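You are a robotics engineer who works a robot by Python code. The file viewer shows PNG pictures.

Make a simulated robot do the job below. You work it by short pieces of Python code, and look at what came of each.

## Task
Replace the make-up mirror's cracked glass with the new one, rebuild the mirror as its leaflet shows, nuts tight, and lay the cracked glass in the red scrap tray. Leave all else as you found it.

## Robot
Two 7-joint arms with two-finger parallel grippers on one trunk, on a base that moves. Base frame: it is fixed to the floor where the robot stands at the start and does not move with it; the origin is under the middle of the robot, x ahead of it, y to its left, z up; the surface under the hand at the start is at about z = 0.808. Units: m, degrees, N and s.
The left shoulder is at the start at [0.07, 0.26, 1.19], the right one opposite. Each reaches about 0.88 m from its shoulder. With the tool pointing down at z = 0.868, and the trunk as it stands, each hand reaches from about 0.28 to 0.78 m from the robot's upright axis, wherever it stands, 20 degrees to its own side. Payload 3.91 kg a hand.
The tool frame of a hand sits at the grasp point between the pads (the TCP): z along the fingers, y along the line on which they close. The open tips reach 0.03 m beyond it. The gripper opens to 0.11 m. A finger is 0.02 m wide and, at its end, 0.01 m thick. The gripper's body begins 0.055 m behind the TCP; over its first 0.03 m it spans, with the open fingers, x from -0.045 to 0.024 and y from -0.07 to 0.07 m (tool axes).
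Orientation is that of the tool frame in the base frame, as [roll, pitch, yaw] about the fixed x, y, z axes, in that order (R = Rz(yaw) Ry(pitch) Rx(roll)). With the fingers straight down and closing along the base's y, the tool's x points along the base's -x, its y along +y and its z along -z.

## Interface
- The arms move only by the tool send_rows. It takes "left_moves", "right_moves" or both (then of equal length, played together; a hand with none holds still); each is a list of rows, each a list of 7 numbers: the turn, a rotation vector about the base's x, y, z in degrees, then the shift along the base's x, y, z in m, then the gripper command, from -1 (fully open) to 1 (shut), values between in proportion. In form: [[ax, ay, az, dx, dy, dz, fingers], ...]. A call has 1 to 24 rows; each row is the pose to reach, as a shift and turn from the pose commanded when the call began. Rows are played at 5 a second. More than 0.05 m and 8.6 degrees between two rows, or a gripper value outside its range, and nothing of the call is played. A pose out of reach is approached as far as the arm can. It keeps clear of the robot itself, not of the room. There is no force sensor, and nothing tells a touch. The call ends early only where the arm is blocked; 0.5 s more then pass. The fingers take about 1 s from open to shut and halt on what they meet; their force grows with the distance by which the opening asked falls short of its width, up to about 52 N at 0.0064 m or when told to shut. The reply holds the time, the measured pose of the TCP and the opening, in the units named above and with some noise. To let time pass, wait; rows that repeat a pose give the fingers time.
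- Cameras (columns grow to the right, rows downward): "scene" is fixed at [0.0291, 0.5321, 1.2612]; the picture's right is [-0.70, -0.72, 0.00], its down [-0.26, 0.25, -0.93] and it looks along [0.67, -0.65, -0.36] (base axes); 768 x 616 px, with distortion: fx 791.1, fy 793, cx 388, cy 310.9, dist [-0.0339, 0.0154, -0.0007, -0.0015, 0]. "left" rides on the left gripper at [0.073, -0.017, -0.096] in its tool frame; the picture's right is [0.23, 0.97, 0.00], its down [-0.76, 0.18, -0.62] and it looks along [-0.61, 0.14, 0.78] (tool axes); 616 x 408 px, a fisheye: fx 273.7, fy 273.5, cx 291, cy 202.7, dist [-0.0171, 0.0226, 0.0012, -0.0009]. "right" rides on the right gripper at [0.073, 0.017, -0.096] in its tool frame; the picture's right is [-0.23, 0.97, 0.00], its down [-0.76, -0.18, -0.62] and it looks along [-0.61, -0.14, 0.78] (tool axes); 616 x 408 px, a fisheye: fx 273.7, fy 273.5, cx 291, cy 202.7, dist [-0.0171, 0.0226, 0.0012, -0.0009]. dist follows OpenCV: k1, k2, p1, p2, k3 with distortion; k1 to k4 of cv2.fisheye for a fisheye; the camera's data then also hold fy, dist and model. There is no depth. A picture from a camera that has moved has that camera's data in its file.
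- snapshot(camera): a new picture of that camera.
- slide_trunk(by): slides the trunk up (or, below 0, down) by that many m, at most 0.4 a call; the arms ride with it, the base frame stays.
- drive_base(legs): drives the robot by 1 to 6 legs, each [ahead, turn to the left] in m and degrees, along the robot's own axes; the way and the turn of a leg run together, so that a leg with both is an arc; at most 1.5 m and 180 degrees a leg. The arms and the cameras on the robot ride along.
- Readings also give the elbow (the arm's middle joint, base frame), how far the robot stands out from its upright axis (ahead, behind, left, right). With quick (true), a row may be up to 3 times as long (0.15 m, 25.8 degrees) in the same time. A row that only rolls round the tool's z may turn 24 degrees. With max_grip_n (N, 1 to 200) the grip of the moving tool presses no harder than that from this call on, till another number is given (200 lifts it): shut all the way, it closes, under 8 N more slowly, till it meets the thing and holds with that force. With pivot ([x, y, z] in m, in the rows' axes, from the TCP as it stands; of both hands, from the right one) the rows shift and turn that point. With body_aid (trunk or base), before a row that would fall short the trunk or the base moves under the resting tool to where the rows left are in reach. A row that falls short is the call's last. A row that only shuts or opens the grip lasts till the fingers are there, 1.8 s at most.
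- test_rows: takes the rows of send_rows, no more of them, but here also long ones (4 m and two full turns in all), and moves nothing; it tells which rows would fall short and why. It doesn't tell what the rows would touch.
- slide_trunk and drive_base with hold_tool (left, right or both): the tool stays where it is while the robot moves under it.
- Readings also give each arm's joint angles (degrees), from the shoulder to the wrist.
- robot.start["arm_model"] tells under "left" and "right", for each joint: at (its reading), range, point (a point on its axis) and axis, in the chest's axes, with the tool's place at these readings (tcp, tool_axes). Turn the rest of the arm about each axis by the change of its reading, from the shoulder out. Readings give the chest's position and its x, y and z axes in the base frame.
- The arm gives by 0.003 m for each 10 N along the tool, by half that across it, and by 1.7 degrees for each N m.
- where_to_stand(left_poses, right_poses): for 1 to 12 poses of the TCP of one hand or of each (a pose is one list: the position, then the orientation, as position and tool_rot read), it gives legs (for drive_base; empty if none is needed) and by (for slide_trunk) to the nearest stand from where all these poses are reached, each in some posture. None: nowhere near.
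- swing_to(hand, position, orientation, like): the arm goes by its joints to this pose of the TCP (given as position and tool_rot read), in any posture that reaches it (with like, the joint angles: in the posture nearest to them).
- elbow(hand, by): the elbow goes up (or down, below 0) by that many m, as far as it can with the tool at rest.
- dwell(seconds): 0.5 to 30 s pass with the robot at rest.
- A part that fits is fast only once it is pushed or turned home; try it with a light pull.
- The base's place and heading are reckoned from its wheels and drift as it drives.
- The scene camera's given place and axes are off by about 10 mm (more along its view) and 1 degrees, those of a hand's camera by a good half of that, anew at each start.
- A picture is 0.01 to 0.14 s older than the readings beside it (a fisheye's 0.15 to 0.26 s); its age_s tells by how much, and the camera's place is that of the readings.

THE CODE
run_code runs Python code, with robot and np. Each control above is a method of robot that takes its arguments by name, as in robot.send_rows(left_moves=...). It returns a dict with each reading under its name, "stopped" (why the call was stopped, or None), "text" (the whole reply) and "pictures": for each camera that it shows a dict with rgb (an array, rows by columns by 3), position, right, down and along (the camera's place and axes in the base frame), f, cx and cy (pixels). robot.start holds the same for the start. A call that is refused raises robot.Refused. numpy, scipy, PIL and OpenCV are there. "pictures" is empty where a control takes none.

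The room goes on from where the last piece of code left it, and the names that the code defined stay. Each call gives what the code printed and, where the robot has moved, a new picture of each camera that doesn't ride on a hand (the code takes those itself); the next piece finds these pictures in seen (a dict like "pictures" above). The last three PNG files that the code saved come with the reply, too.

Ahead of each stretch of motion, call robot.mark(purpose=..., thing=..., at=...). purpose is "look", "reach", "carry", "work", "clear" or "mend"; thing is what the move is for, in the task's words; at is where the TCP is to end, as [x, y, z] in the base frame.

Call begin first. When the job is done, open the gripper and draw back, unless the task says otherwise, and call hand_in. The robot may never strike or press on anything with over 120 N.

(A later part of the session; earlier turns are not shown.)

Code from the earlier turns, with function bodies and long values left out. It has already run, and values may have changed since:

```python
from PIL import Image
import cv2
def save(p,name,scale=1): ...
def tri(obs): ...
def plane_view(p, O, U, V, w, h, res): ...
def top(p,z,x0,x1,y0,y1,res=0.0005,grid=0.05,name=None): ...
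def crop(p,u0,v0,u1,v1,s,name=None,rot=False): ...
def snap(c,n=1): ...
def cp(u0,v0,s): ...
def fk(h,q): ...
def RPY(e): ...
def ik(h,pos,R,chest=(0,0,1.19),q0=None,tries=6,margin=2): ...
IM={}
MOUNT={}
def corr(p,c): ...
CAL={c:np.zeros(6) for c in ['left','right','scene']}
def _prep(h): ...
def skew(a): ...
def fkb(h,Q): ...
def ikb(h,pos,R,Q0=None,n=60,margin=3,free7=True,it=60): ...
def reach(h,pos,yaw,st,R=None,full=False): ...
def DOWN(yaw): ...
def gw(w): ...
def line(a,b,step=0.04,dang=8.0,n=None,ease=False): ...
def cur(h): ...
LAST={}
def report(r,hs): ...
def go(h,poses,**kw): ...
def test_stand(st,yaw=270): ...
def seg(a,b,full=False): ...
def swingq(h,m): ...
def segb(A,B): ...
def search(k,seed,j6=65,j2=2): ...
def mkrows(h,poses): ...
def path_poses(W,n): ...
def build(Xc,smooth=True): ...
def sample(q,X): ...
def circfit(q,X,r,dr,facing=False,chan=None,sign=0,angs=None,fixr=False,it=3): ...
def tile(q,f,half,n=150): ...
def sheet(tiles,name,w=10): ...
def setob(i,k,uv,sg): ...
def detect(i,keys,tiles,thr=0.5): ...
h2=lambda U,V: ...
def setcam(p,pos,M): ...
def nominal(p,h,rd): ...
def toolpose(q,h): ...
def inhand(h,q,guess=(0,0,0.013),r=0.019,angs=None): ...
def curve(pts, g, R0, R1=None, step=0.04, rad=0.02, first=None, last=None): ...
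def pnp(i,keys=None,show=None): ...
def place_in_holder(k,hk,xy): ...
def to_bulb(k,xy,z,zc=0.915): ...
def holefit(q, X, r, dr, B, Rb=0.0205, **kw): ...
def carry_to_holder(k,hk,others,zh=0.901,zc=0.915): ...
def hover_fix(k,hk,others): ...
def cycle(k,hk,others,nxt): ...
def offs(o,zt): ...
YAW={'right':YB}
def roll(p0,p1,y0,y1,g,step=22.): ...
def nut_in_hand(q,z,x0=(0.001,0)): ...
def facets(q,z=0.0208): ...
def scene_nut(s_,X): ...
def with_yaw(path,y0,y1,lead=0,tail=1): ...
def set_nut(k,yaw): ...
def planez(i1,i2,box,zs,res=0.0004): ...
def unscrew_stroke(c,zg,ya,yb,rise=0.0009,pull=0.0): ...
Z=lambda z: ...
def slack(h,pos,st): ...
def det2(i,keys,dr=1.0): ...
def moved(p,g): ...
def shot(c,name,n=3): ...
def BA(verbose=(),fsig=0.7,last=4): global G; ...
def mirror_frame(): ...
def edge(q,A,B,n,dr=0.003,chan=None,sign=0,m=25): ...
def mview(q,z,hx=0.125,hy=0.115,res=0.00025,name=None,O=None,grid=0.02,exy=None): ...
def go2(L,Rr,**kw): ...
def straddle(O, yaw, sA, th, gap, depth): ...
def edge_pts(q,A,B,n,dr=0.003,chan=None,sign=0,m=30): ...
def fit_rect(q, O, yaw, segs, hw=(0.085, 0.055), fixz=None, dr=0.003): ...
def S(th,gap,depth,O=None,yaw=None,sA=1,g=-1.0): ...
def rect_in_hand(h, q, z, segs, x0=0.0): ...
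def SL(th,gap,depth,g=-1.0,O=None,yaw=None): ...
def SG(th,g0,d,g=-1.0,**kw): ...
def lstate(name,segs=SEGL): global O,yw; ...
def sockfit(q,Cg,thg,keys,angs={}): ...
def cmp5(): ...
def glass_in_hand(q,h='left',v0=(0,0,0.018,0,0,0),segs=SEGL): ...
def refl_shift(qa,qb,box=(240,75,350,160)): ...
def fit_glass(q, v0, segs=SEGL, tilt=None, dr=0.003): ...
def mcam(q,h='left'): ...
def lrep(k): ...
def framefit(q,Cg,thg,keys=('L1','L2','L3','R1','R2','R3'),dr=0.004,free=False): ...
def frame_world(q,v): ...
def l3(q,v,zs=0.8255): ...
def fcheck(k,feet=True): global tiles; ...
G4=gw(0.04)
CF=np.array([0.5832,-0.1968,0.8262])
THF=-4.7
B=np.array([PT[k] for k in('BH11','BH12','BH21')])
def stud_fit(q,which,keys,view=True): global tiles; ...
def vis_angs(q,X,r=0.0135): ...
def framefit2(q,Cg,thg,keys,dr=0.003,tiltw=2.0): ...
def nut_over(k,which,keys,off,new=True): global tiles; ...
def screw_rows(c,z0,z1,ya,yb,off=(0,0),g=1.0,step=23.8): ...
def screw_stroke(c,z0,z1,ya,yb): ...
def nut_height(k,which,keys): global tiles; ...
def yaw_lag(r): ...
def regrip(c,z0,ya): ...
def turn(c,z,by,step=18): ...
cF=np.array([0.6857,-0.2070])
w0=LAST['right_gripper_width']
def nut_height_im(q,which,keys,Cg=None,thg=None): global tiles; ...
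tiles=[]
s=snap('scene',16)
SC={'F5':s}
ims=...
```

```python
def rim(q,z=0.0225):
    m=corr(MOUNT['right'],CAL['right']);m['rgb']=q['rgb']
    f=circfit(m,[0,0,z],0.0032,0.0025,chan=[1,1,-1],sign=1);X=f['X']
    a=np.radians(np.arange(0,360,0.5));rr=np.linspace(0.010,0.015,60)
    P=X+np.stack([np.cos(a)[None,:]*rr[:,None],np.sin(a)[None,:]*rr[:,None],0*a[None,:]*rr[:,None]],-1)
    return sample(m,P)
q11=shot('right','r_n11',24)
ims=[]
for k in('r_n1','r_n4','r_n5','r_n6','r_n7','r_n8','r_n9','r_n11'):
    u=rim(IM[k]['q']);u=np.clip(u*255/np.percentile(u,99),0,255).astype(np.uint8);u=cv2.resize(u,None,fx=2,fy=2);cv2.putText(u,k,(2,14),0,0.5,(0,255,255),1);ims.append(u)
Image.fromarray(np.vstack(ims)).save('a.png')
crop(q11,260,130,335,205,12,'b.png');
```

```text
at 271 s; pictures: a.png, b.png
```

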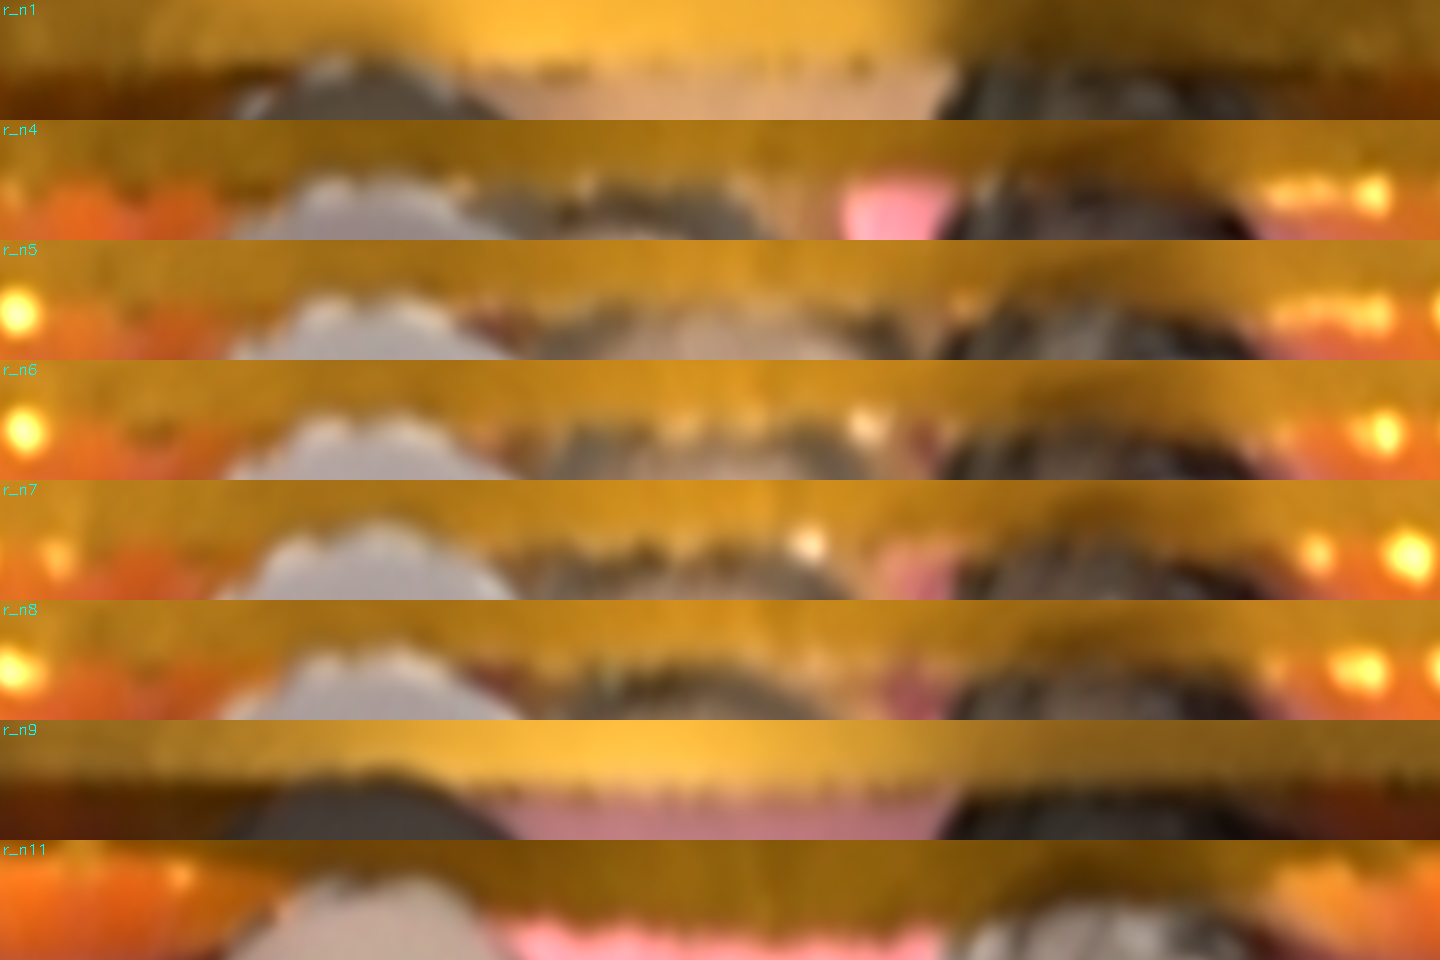

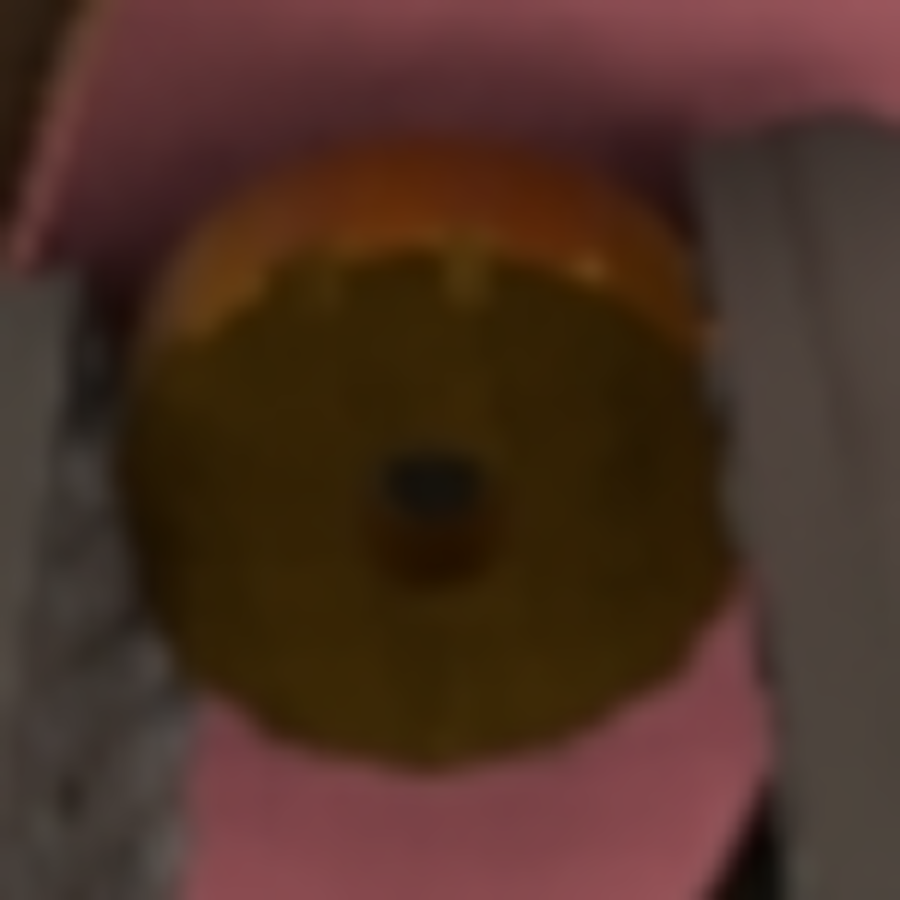

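```python
lag=turn(cF,0.8593,129,step=21.5)
q,st,T=nut_height('r_n12','F',('R2','R3','L3'))
s=snap('scene',16);SC['F6']=s;crop(s,430,295,480,355,14,'b.png')
for k in SC: print(k,scene_nut(SC[k],np.r_[cF,0.838]))
print(scene_nut(IM['scene3']['raw'],np.r_[cF,0.838]),scene_nut(IM['scene2']['raw'],np.r_[cF,0.838]))
print(LAST['chest position'])
```

```text
right t=272.5 pos [ 0.6846 -0.2056  0.8605] err mm [-1.1  1.4  1.2] rot err [ 0.27 -0.16  0.5 ] w 0.0246 q [92.7, 8.7, -108.3, 79.8, -72.5, 5.8, 167.1] 
yaw 168 lag 0.5 w 0.0246
frame [ 0.5849 -0.1952  0.8269] [-0.01 -0.   -6.4 ] res 0.04 | nut top over frame 10.94 side [0.25 0.59] | T-stud [-1.58  1.1  33.5 ]
F5 (array([453.2, 327.6]), array([ 0.6857, -0.207 ,  0.8376]))
F6 (array([453. , 327.8]), array([ 0.686 , -0.2067,  0.8374]))
(array([452.8, 327.6]), array([ 0.6862, -0.2065,  0.8377])) (array([452.8, 327.6]), array([ 0.6861, -0.2066,  0.8377]))
[0.1366, -0.0555, 1.1841]
at 272 s; pictures: scene, a.png, c.png, b.png
```

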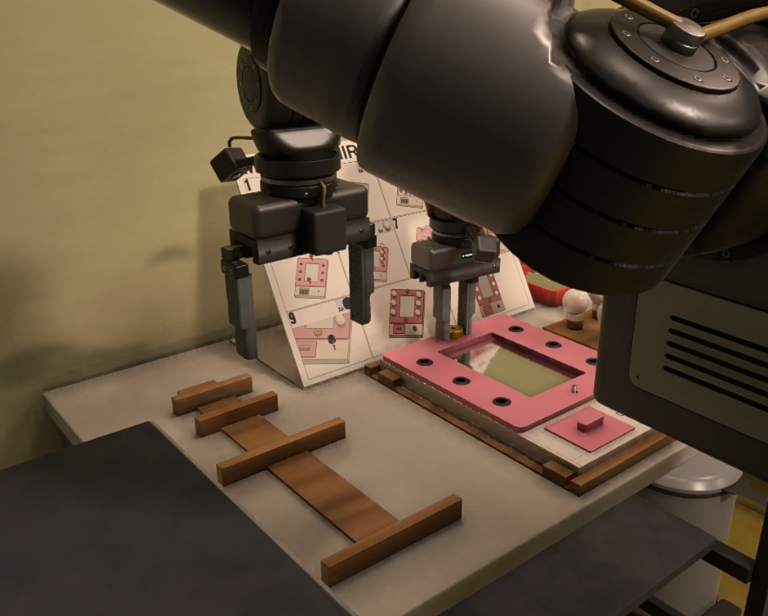

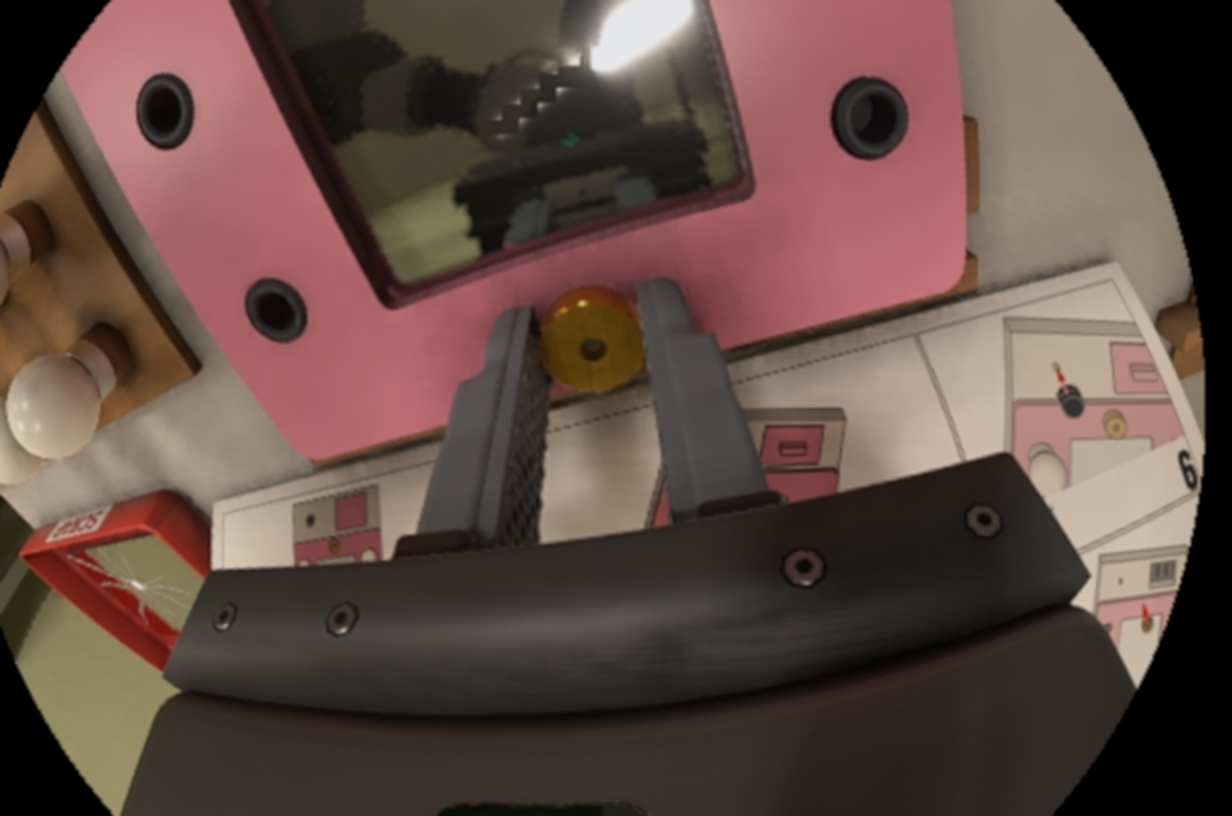

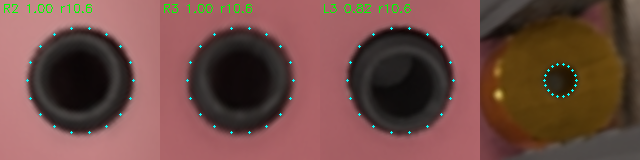

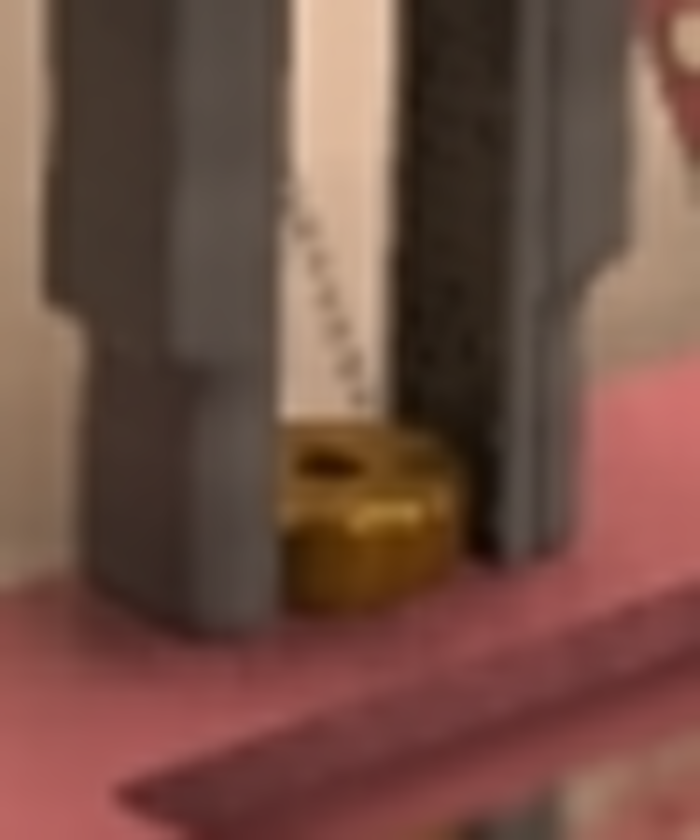

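```python
def nut_rim_h(q,which,keys):
    global tiles
    t0=list(tiles);v,res=framefit2(q,CF,THF,keys,dr=0.007);tiles=t0;Rf=RPY(v[3:]);st=v[:3]+Rf@[0.102 if which=='F' else -0.102,0,0]
    d=st-q['position'];az=np.degrees(np.arctan2(d[1],d[0]));out=[]
    X0=circfit(q,st+[0,0,0.012],0.0032,0.0027,chan=[1,1,-1],sign=1)['X']
    for nm,angs,ch,sg in(('far',az+np.arange(-45,46,3),[0.5,0.5,-1.6],-1),('near',az+180+np.arange(-40,41,3),[1,-1.4,0],1)):
        f=circfit(q,X0,0.0125,0.0015,chan=ch,sign=sg,angs=angs,fixr=True);tiles.append(tile(q,f,0.018,200))
        dd=f['X']-q['position'];t=((st-q['position'])[:2]@dd[:2])/(dd[:2]@dd[:2]);out.append(round(((q['position']+t*dd)[2]-st[2])*1000,2))
    return out
tiles=[]
for k in('r_n5','r_n6','r_n7','r_n8','r_n12'): print(k,nut_rim_h(IM[k]['q'],'F',('R2','R3','L3')))
sheet(tiles,'a.png',6)
```

```text
r_n5 [np.float64(15.03), np.float64(13.02)]
r_n6 [np.float64(13.31), np.float64(11.86)]
r_n7 [np.float64(12.3), np.float64(11.89)]
r_n8 [np.float64(11.15), np.float64(10.43)]
r_n12 [np.float64(10.53), np.float64(9.85)]
at 272 s; pictures: a.png
```

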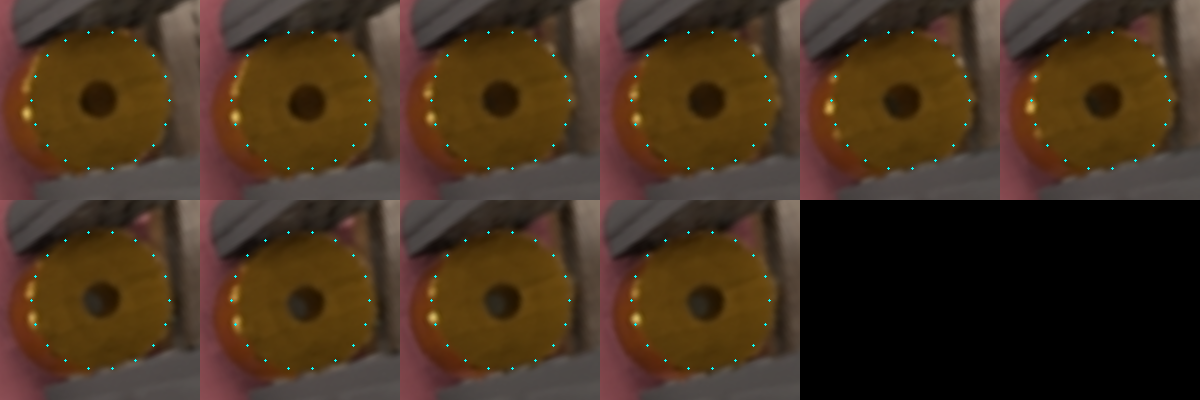

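```python
p0,R0,_=cur('right')
robot.mark(purpose='clear',thing='nut',at=(p0+[0,0,0.02]).tolist())
r=go('right',[(p0,R0,G4)])
pNw=np.array([0.4622,-0.3945]);hv=np.r_[pNw,0.866]
path=curve([p0+[0,0,0.012],p0+[-0.004,-0.003,0.05],[0.52,-0.33,0.91],np.r_[pNw+[0.004,0.005],0.90],hv],G4,R0,step=0.032,rad=0.04)
path=with_yaw(path,168,390,lead=0,tail=1)
rows=[(p0+[0,0,0.012],R0,G4)]+path+[path[-1]]
print(len(rows),min(np.linalg.norm(p+[0,0,-0.03]-b) for p,R,g in rows for b in B))
robot.mark(purpose='reach',thing='nut',at=[*pNw,0.838])
r=go('right',rows,quick=True);YAW['right']=390
q=shot('right','r_m0',5);save(q,'a.png',2)
tiles=[];o=det2('r_m0',['pN']);T,R=toolpose(q,'right');print(T,o['pN']['X'],(o['pN']['X']-T)*1000)
s=snap('scene',16);SC['F7']=s;print(scene_nut(s,np.r_[cF,0.838]))
Image.fromarray(np.hstack([crop(IM['scene3']['raw'],430,312,480,352,12),crop(s,430,312,480,352,12)])).save('b.png')
```

```text
right t=273.2 pos [ 0.6865 -0.2071  0.8599] err mm [ 0.8 -0.1  0.6] rot err [ 0.2  -0.04 -0.2 ] w 0.0393 q [92.7, 8.8, -108.3, 79.6, -72.6, 5.9, 167.4] 
15 0.07237185614205015
right t=276.6 pos [ 0.4602 -0.3946  0.8657] err mm [-2.  -0.1 -0.3] rot err [ 0.01 -0.22 -0.1 ] w 0.0393 q [103.1, 45.6, -125.9, 136.9, -64.6, -12.4, -40.3] 
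[ 0.46060535 -0.3948392   0.86573342] [ 0.46180617 -0.39422339  0.81704015] [  1.20082696   0.61580501 -48.69327277]
(array([453. , 327.6]), array([ 0.6859, -0.2068,  0.8376]))
at 277 s; pictures: scene, a.png, b.png
```

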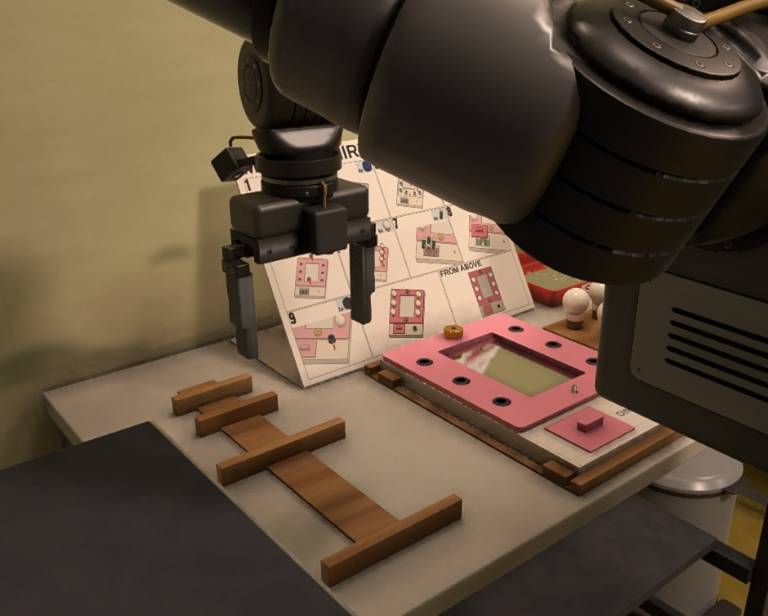

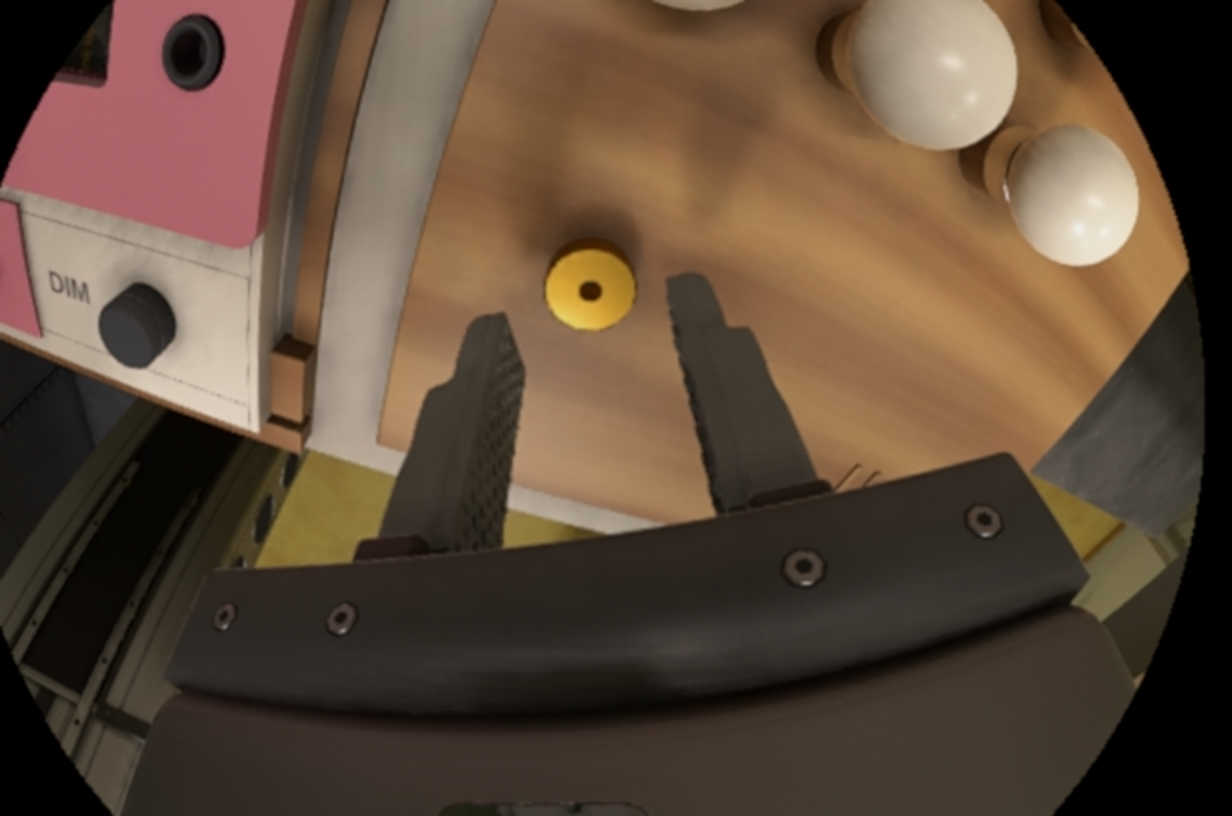

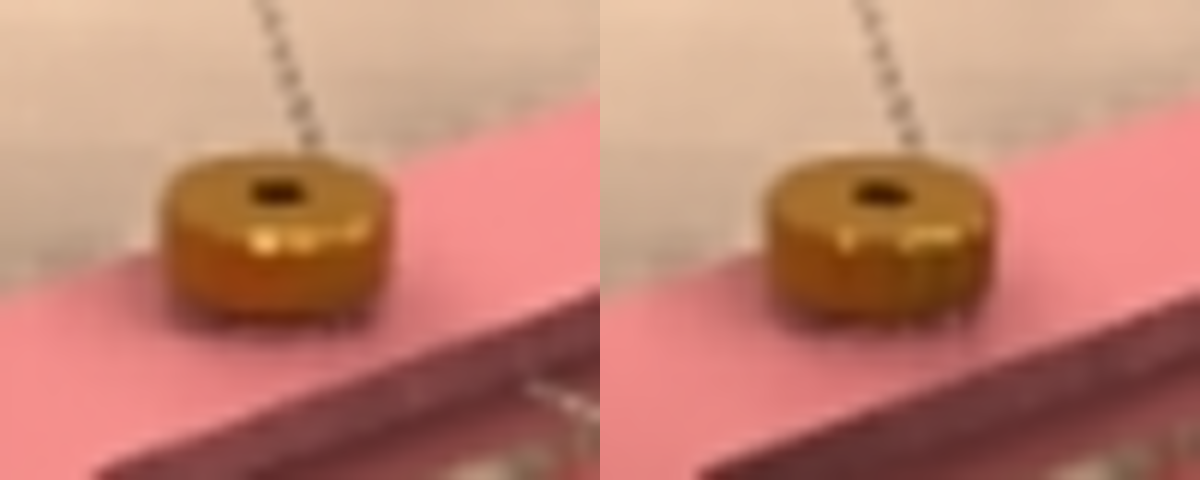

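```python
p0,R0,_=cur('right');e=np.r_[p0[:2]+[0.0,0.0003],0.8378]
r=go('right',[(np.r_[e[:2],0.852],R0,G4),(np.r_[e[:2],0.841],R0,G4),(e,R0,G4),(e,R0,G4),(e,R0,1.0)],max_grip_n=200)
q=shot('right','r_m1',6);tiles=[];T,R=toolpose(q,'right');zN=T[2]-0.8168;o_=nut_in_hand(q,zN);print(zN,o_)
assert 0.023<LAST['right_gripper_width']<0.026
stN=np.array([0.5838,-0.1972,0.8265])+RPY([0,0,-4.87])@[-0.102,0,0]
hv=np.r_[stN[:2],0.8735]
path=curve([e+[0,0,0.008],e+[0,0.008,0.06],np.r_[hv[:2]-[0,0.015],0.90],hv],1.0,R0,step=0.028,rad=0.035)
path=with_yaw(path,390,535,lead=0,tail=1)
rows=[(e+[0,0,0.008],R0,1.0)]+path+[path[-1]]
print(len(rows),robot.test_rows(right_moves=mkrows('right',rows))['text'][:200])
robot.mark(purpose='carry',thing='nut',at=[*hv[:2],0.863])
r=go('right',rows,quick=True);YAW['right']=535
offN=o_[0][:2]
q,st,nut=nut_over('r_m2','N',('R1','L1'),[*offN,0.033]);print(nut_in_hand(q,zN))
s=snap('scene',8);crop(s,550,350,600,410,14,'b.png');
```

```text
right t=278.0 pos [ 0.4619 -0.3963  0.8381] err mm [-0.3 -2.1  0.3] rot err [ 0.   0.  -0.2] w 0.0245 q [95.5, 45.7, -123.5, 133.2, -65.0, -16.7, -43.2] 
0.021128265759143394 (array([-0.0003, -0.0003,  0.0211]), np.float64(3.08), np.float64(1.0), array([-0.0001, -0.0004,  0.0211]))
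13 every row is in reach
right t=280.8 pos [ 0.4811 -0.1885  0.8719] err mm [-1.1  0.  -1.6] rot err [-0.09  0.11  0.1 ] w 0.0245 q [96.6, 9.5, -112.4, 128.6, -69.1, -7.7, -154.7] 
frame [ 0.584  -0.1957  0.8241] [ 0.   -0.   -5.14] [-0.  0.  0.  0.  0. -0.]
T [ 0.4815 -0.1886  0.8722] stud [ 0.4824 -0.1866  0.8241] stud-nut bottom [  0.63   2.4  -15.07]
(array([-0.0003, -0.0003,  0.0211]), np.float64(3.24), np.float64(0.99), array([-0.0001, -0.0005,  0.0211]))
at 281 s; pictures: scene, a.png, c.png, b.png
```

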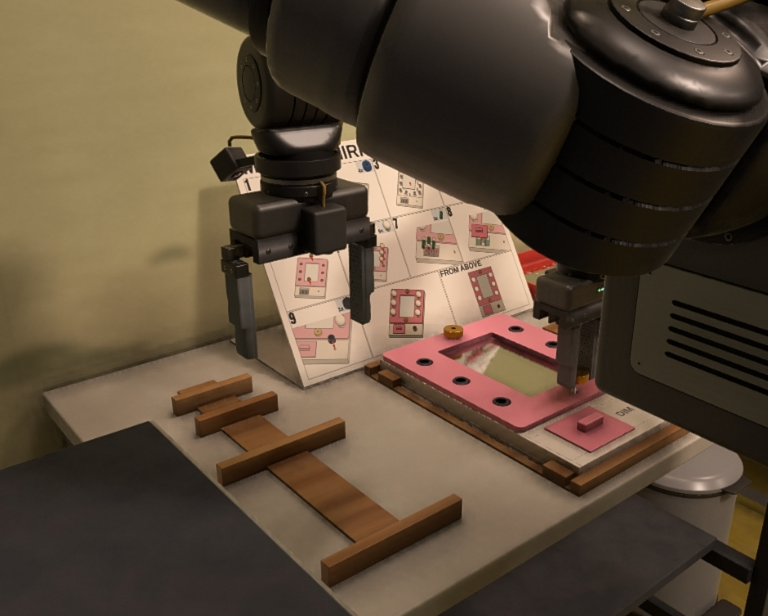

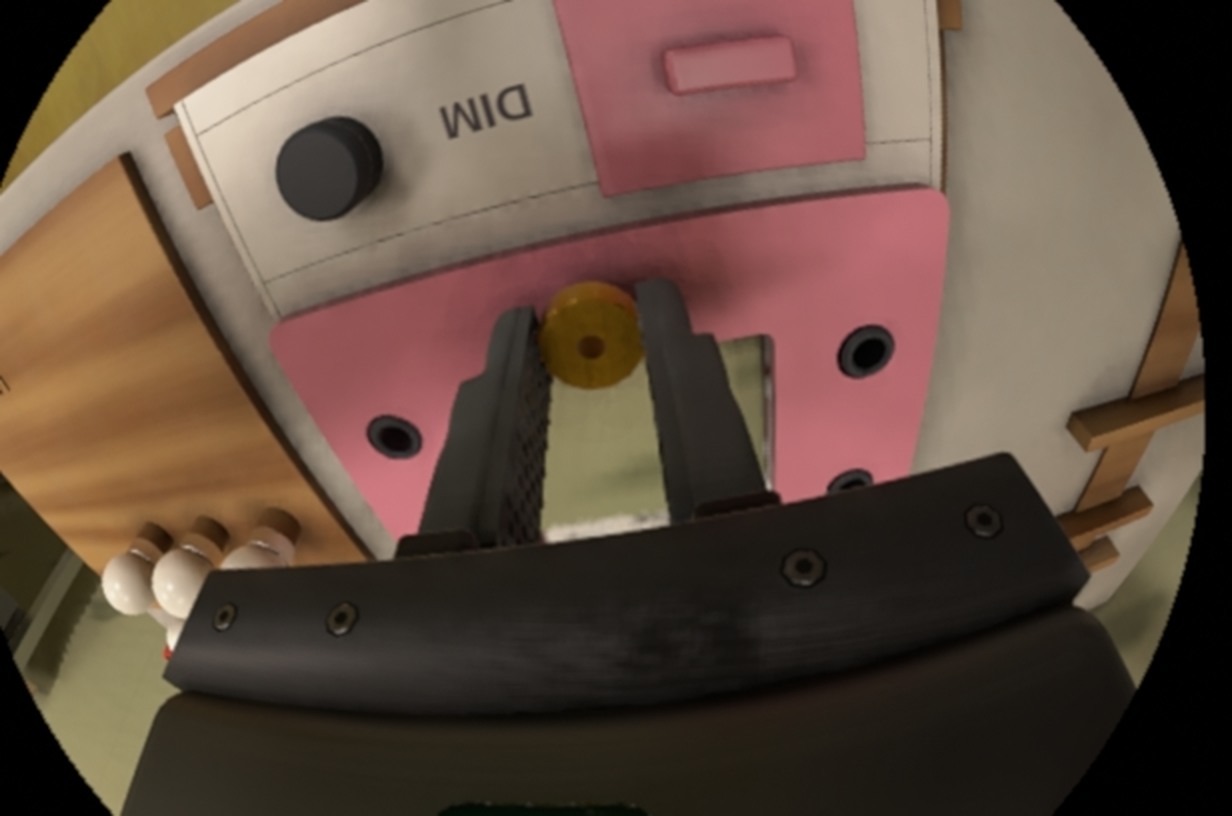

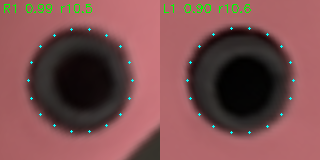

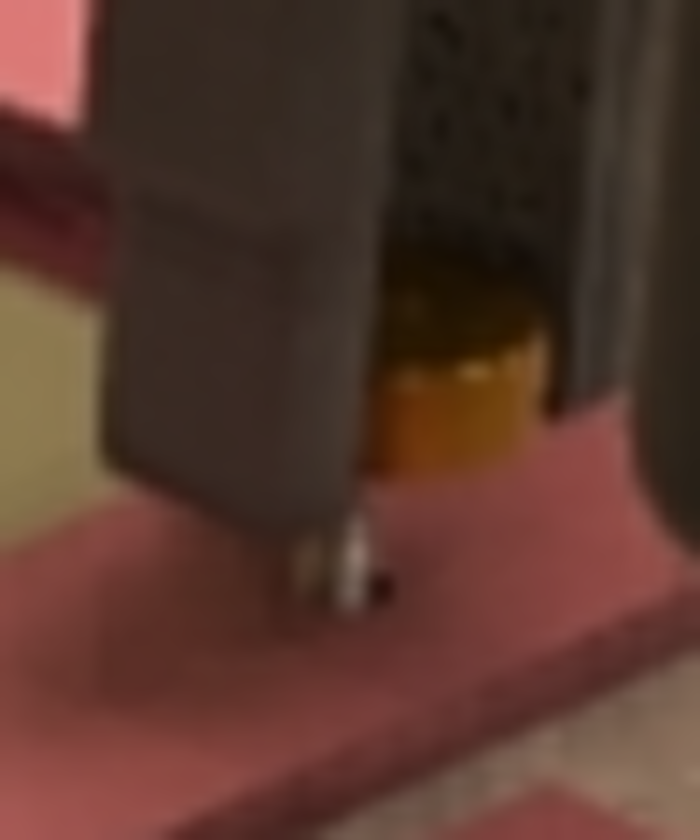

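```python
p0,R0,_=cur('right');e=np.r_[p0[:2]+[0.0005,0.0003],0.872]
r=go('right',[(e,DOWN(547),1.0),(e,DOWN(547),1.0),(e,DOWN(547),1.0)]);YAW['right']=547
q,st,nut=nut_over('r_m3','N',('R1','L1'),[*offN,0.033])
s=snap('scene',8);crop(s,550,350,600,410,14,'b.png');print(LAST['chest position'])
```

```text
right t=281.5 pos [ 0.4816 -0.1886  0.8715] err mm [-1.1 -0.4 -0.5] rot err [-0.01  0.1  -0.2 ] w 0.0245 q [96.5, 9.5, -112.4, 128.4, -69.1, -7.8, -166.7] 
frame [ 0.5839 -0.197   0.8257] [ 0.    0.   -5.01] [-0. -0.  0. -0.  0.  0.]
T [ 0.4819 -0.1887  0.8714] stud [ 0.4823 -0.1881  0.8257] stud-nut bottom [  0.11   0.9  -12.67]
[0.1364, -0.0554, 1.1945]
at 282 s; pictures: scene, a.png, c.png, b.png
```

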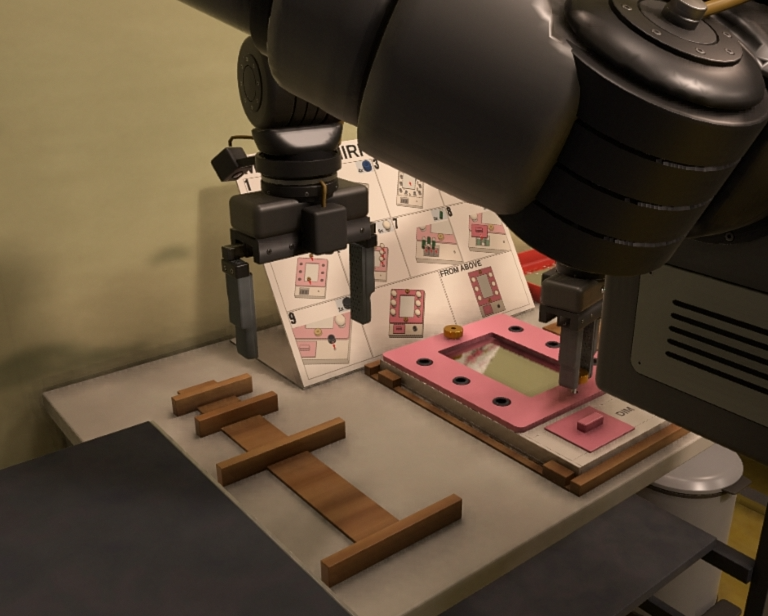

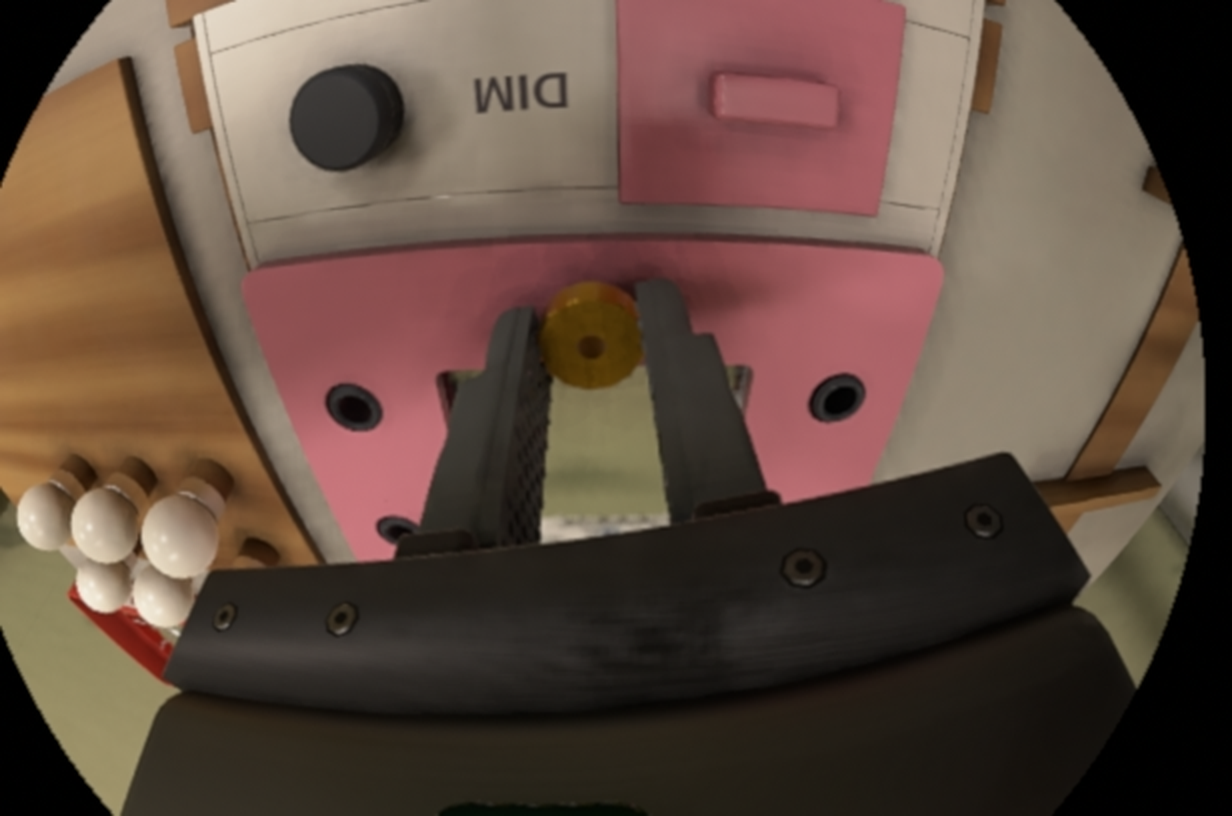

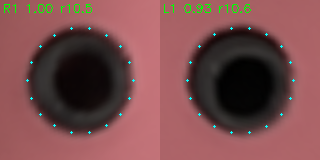

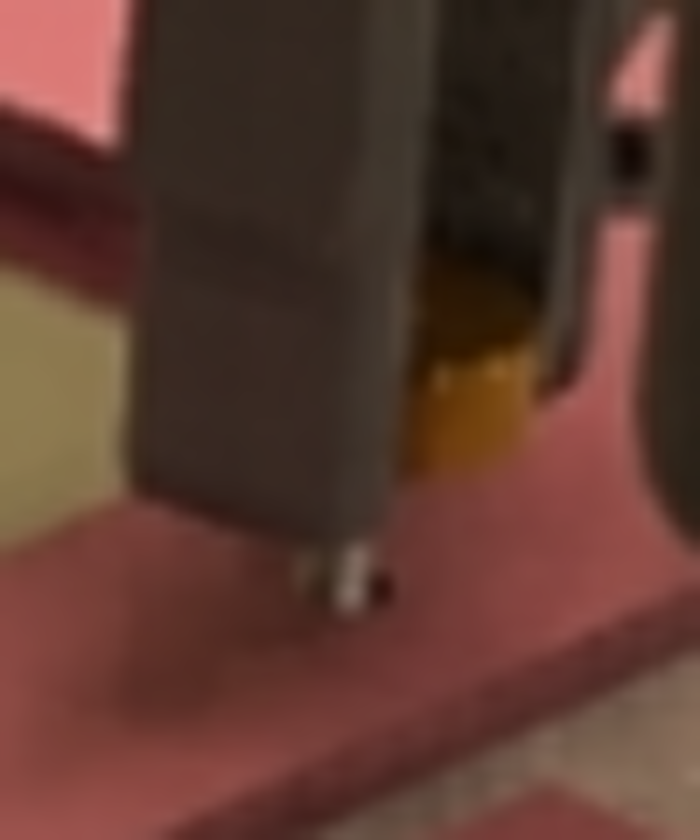

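```python
p0,R0,_=cur('right');e=np.r_[p0[:2]+[0.0,0.0009],0.8643]
r=go('right',[(np.r_[e[:2],0.8705],R0,1.0),(np.r_[e[:2],0.868],R0,1.0),(np.r_[e[:2],0.8658],R0,1.0),(e,R0,1.0),(e,R0,1.0)])
q,st,nut=nut_over('r_m4','N',('R1','L1'),[*offN,0.033]);print(nut_in_hand(q,zN))
s=snap('scene',8);crop(s,550,350,600,410,14,'b.png');
```

```text
right t=282.6 pos [ 0.4826 -0.187   0.866 ] err mm [-0.1  0.3  1.7] rot err [-0.09 -0.11 -0.3 ] w 0.0245 q [95.8, 9.1, -112.8, 128.0, -69.1, -8.7, -166.7] 
frame [ 0.5845 -0.1972  0.8264] [-0.  0. -5.] [ 0.  0.  0. -0. -0.  0.]
T [ 0.4826 -0.1875  0.8661] stud [ 0.4829 -0.1884  0.8264] stud-nut bottom [-0.07 -0.53 -6.66]
(array([-0.0003, -0.0003,  0.0211]), np.float64(3.23), np.float64(1.0), array([-0.0001, -0.0007,  0.0211]))
at 283 s; pictures: scene, a.png, c.png, b.png
```

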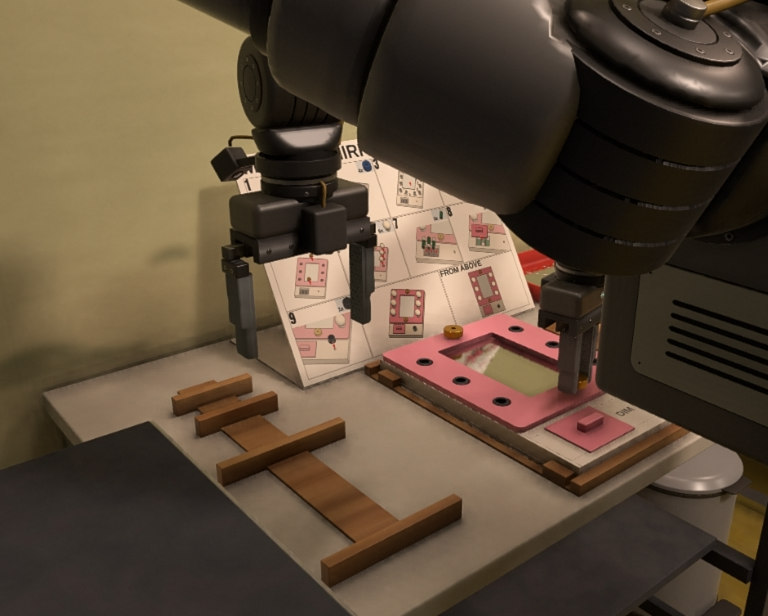

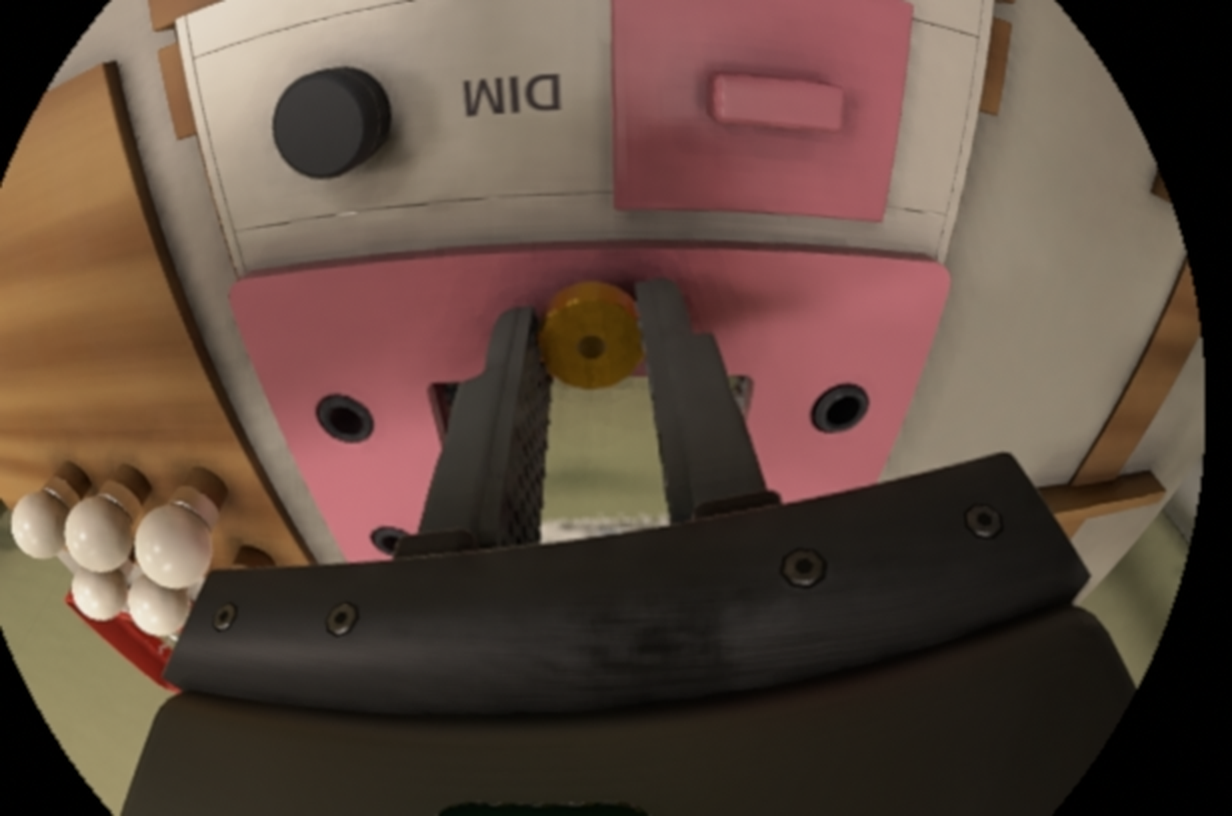

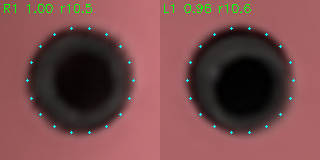

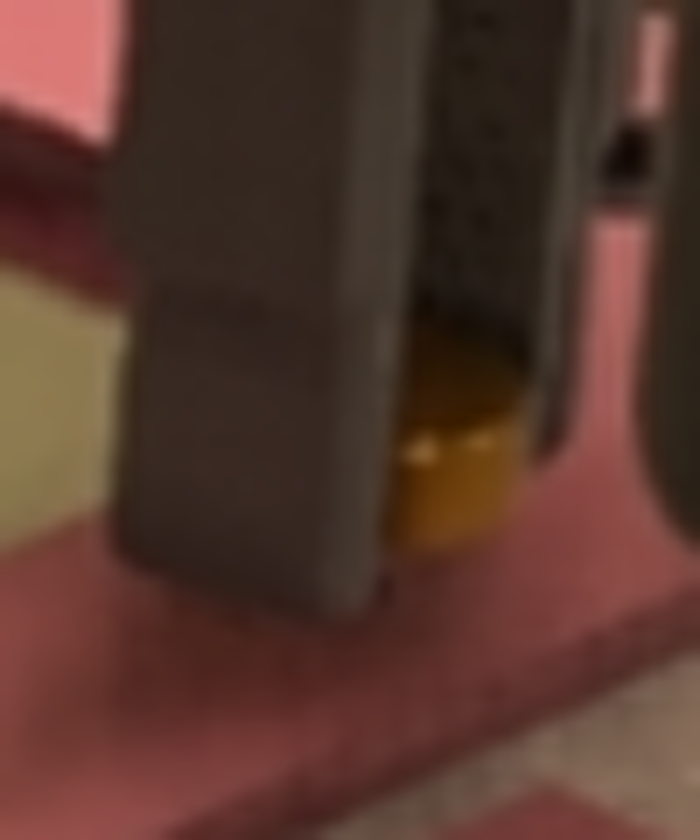

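```python
p0,R0,_=cur('right');cN=(p0+R0@np.r_[offN,0])[:2]
robot.mark(purpose='work',thing='nut',at=[*cN,0.86])
rows=screw_rows(cN,0.8635,0.8626,547,207,offN)
r=go('right',rows+[rows[-1]]);YAW['right']=207
q,st,T=nut_height('r_m5','N',('R1','L1'));print(cN)
s=snap('scene',8);crop(s,550,350,600,410,14,'b.png');
```

```text
right t=286.2 pos [ 0.4831 -0.1887  0.8618] err mm [ 0.5 -1.2 -0.8] rot err [ 0.18 -0.13 -0.1 ] w 0.024 q [94.0, 9.6, -111.9, 127.6, -70.6, -9.8, 172.7] 
frame [ 0.5845 -0.1979  0.8262] [ 0.   -0.   -4.89] res 0.0 | nut top over frame 15.73 side [-0.19  0.72] | T-stud [ 0.14  0.84 35.26]
[ 0.48300256 -0.18760189]
at 286 s; pictures: scene, a.png, c.png, b.png
```

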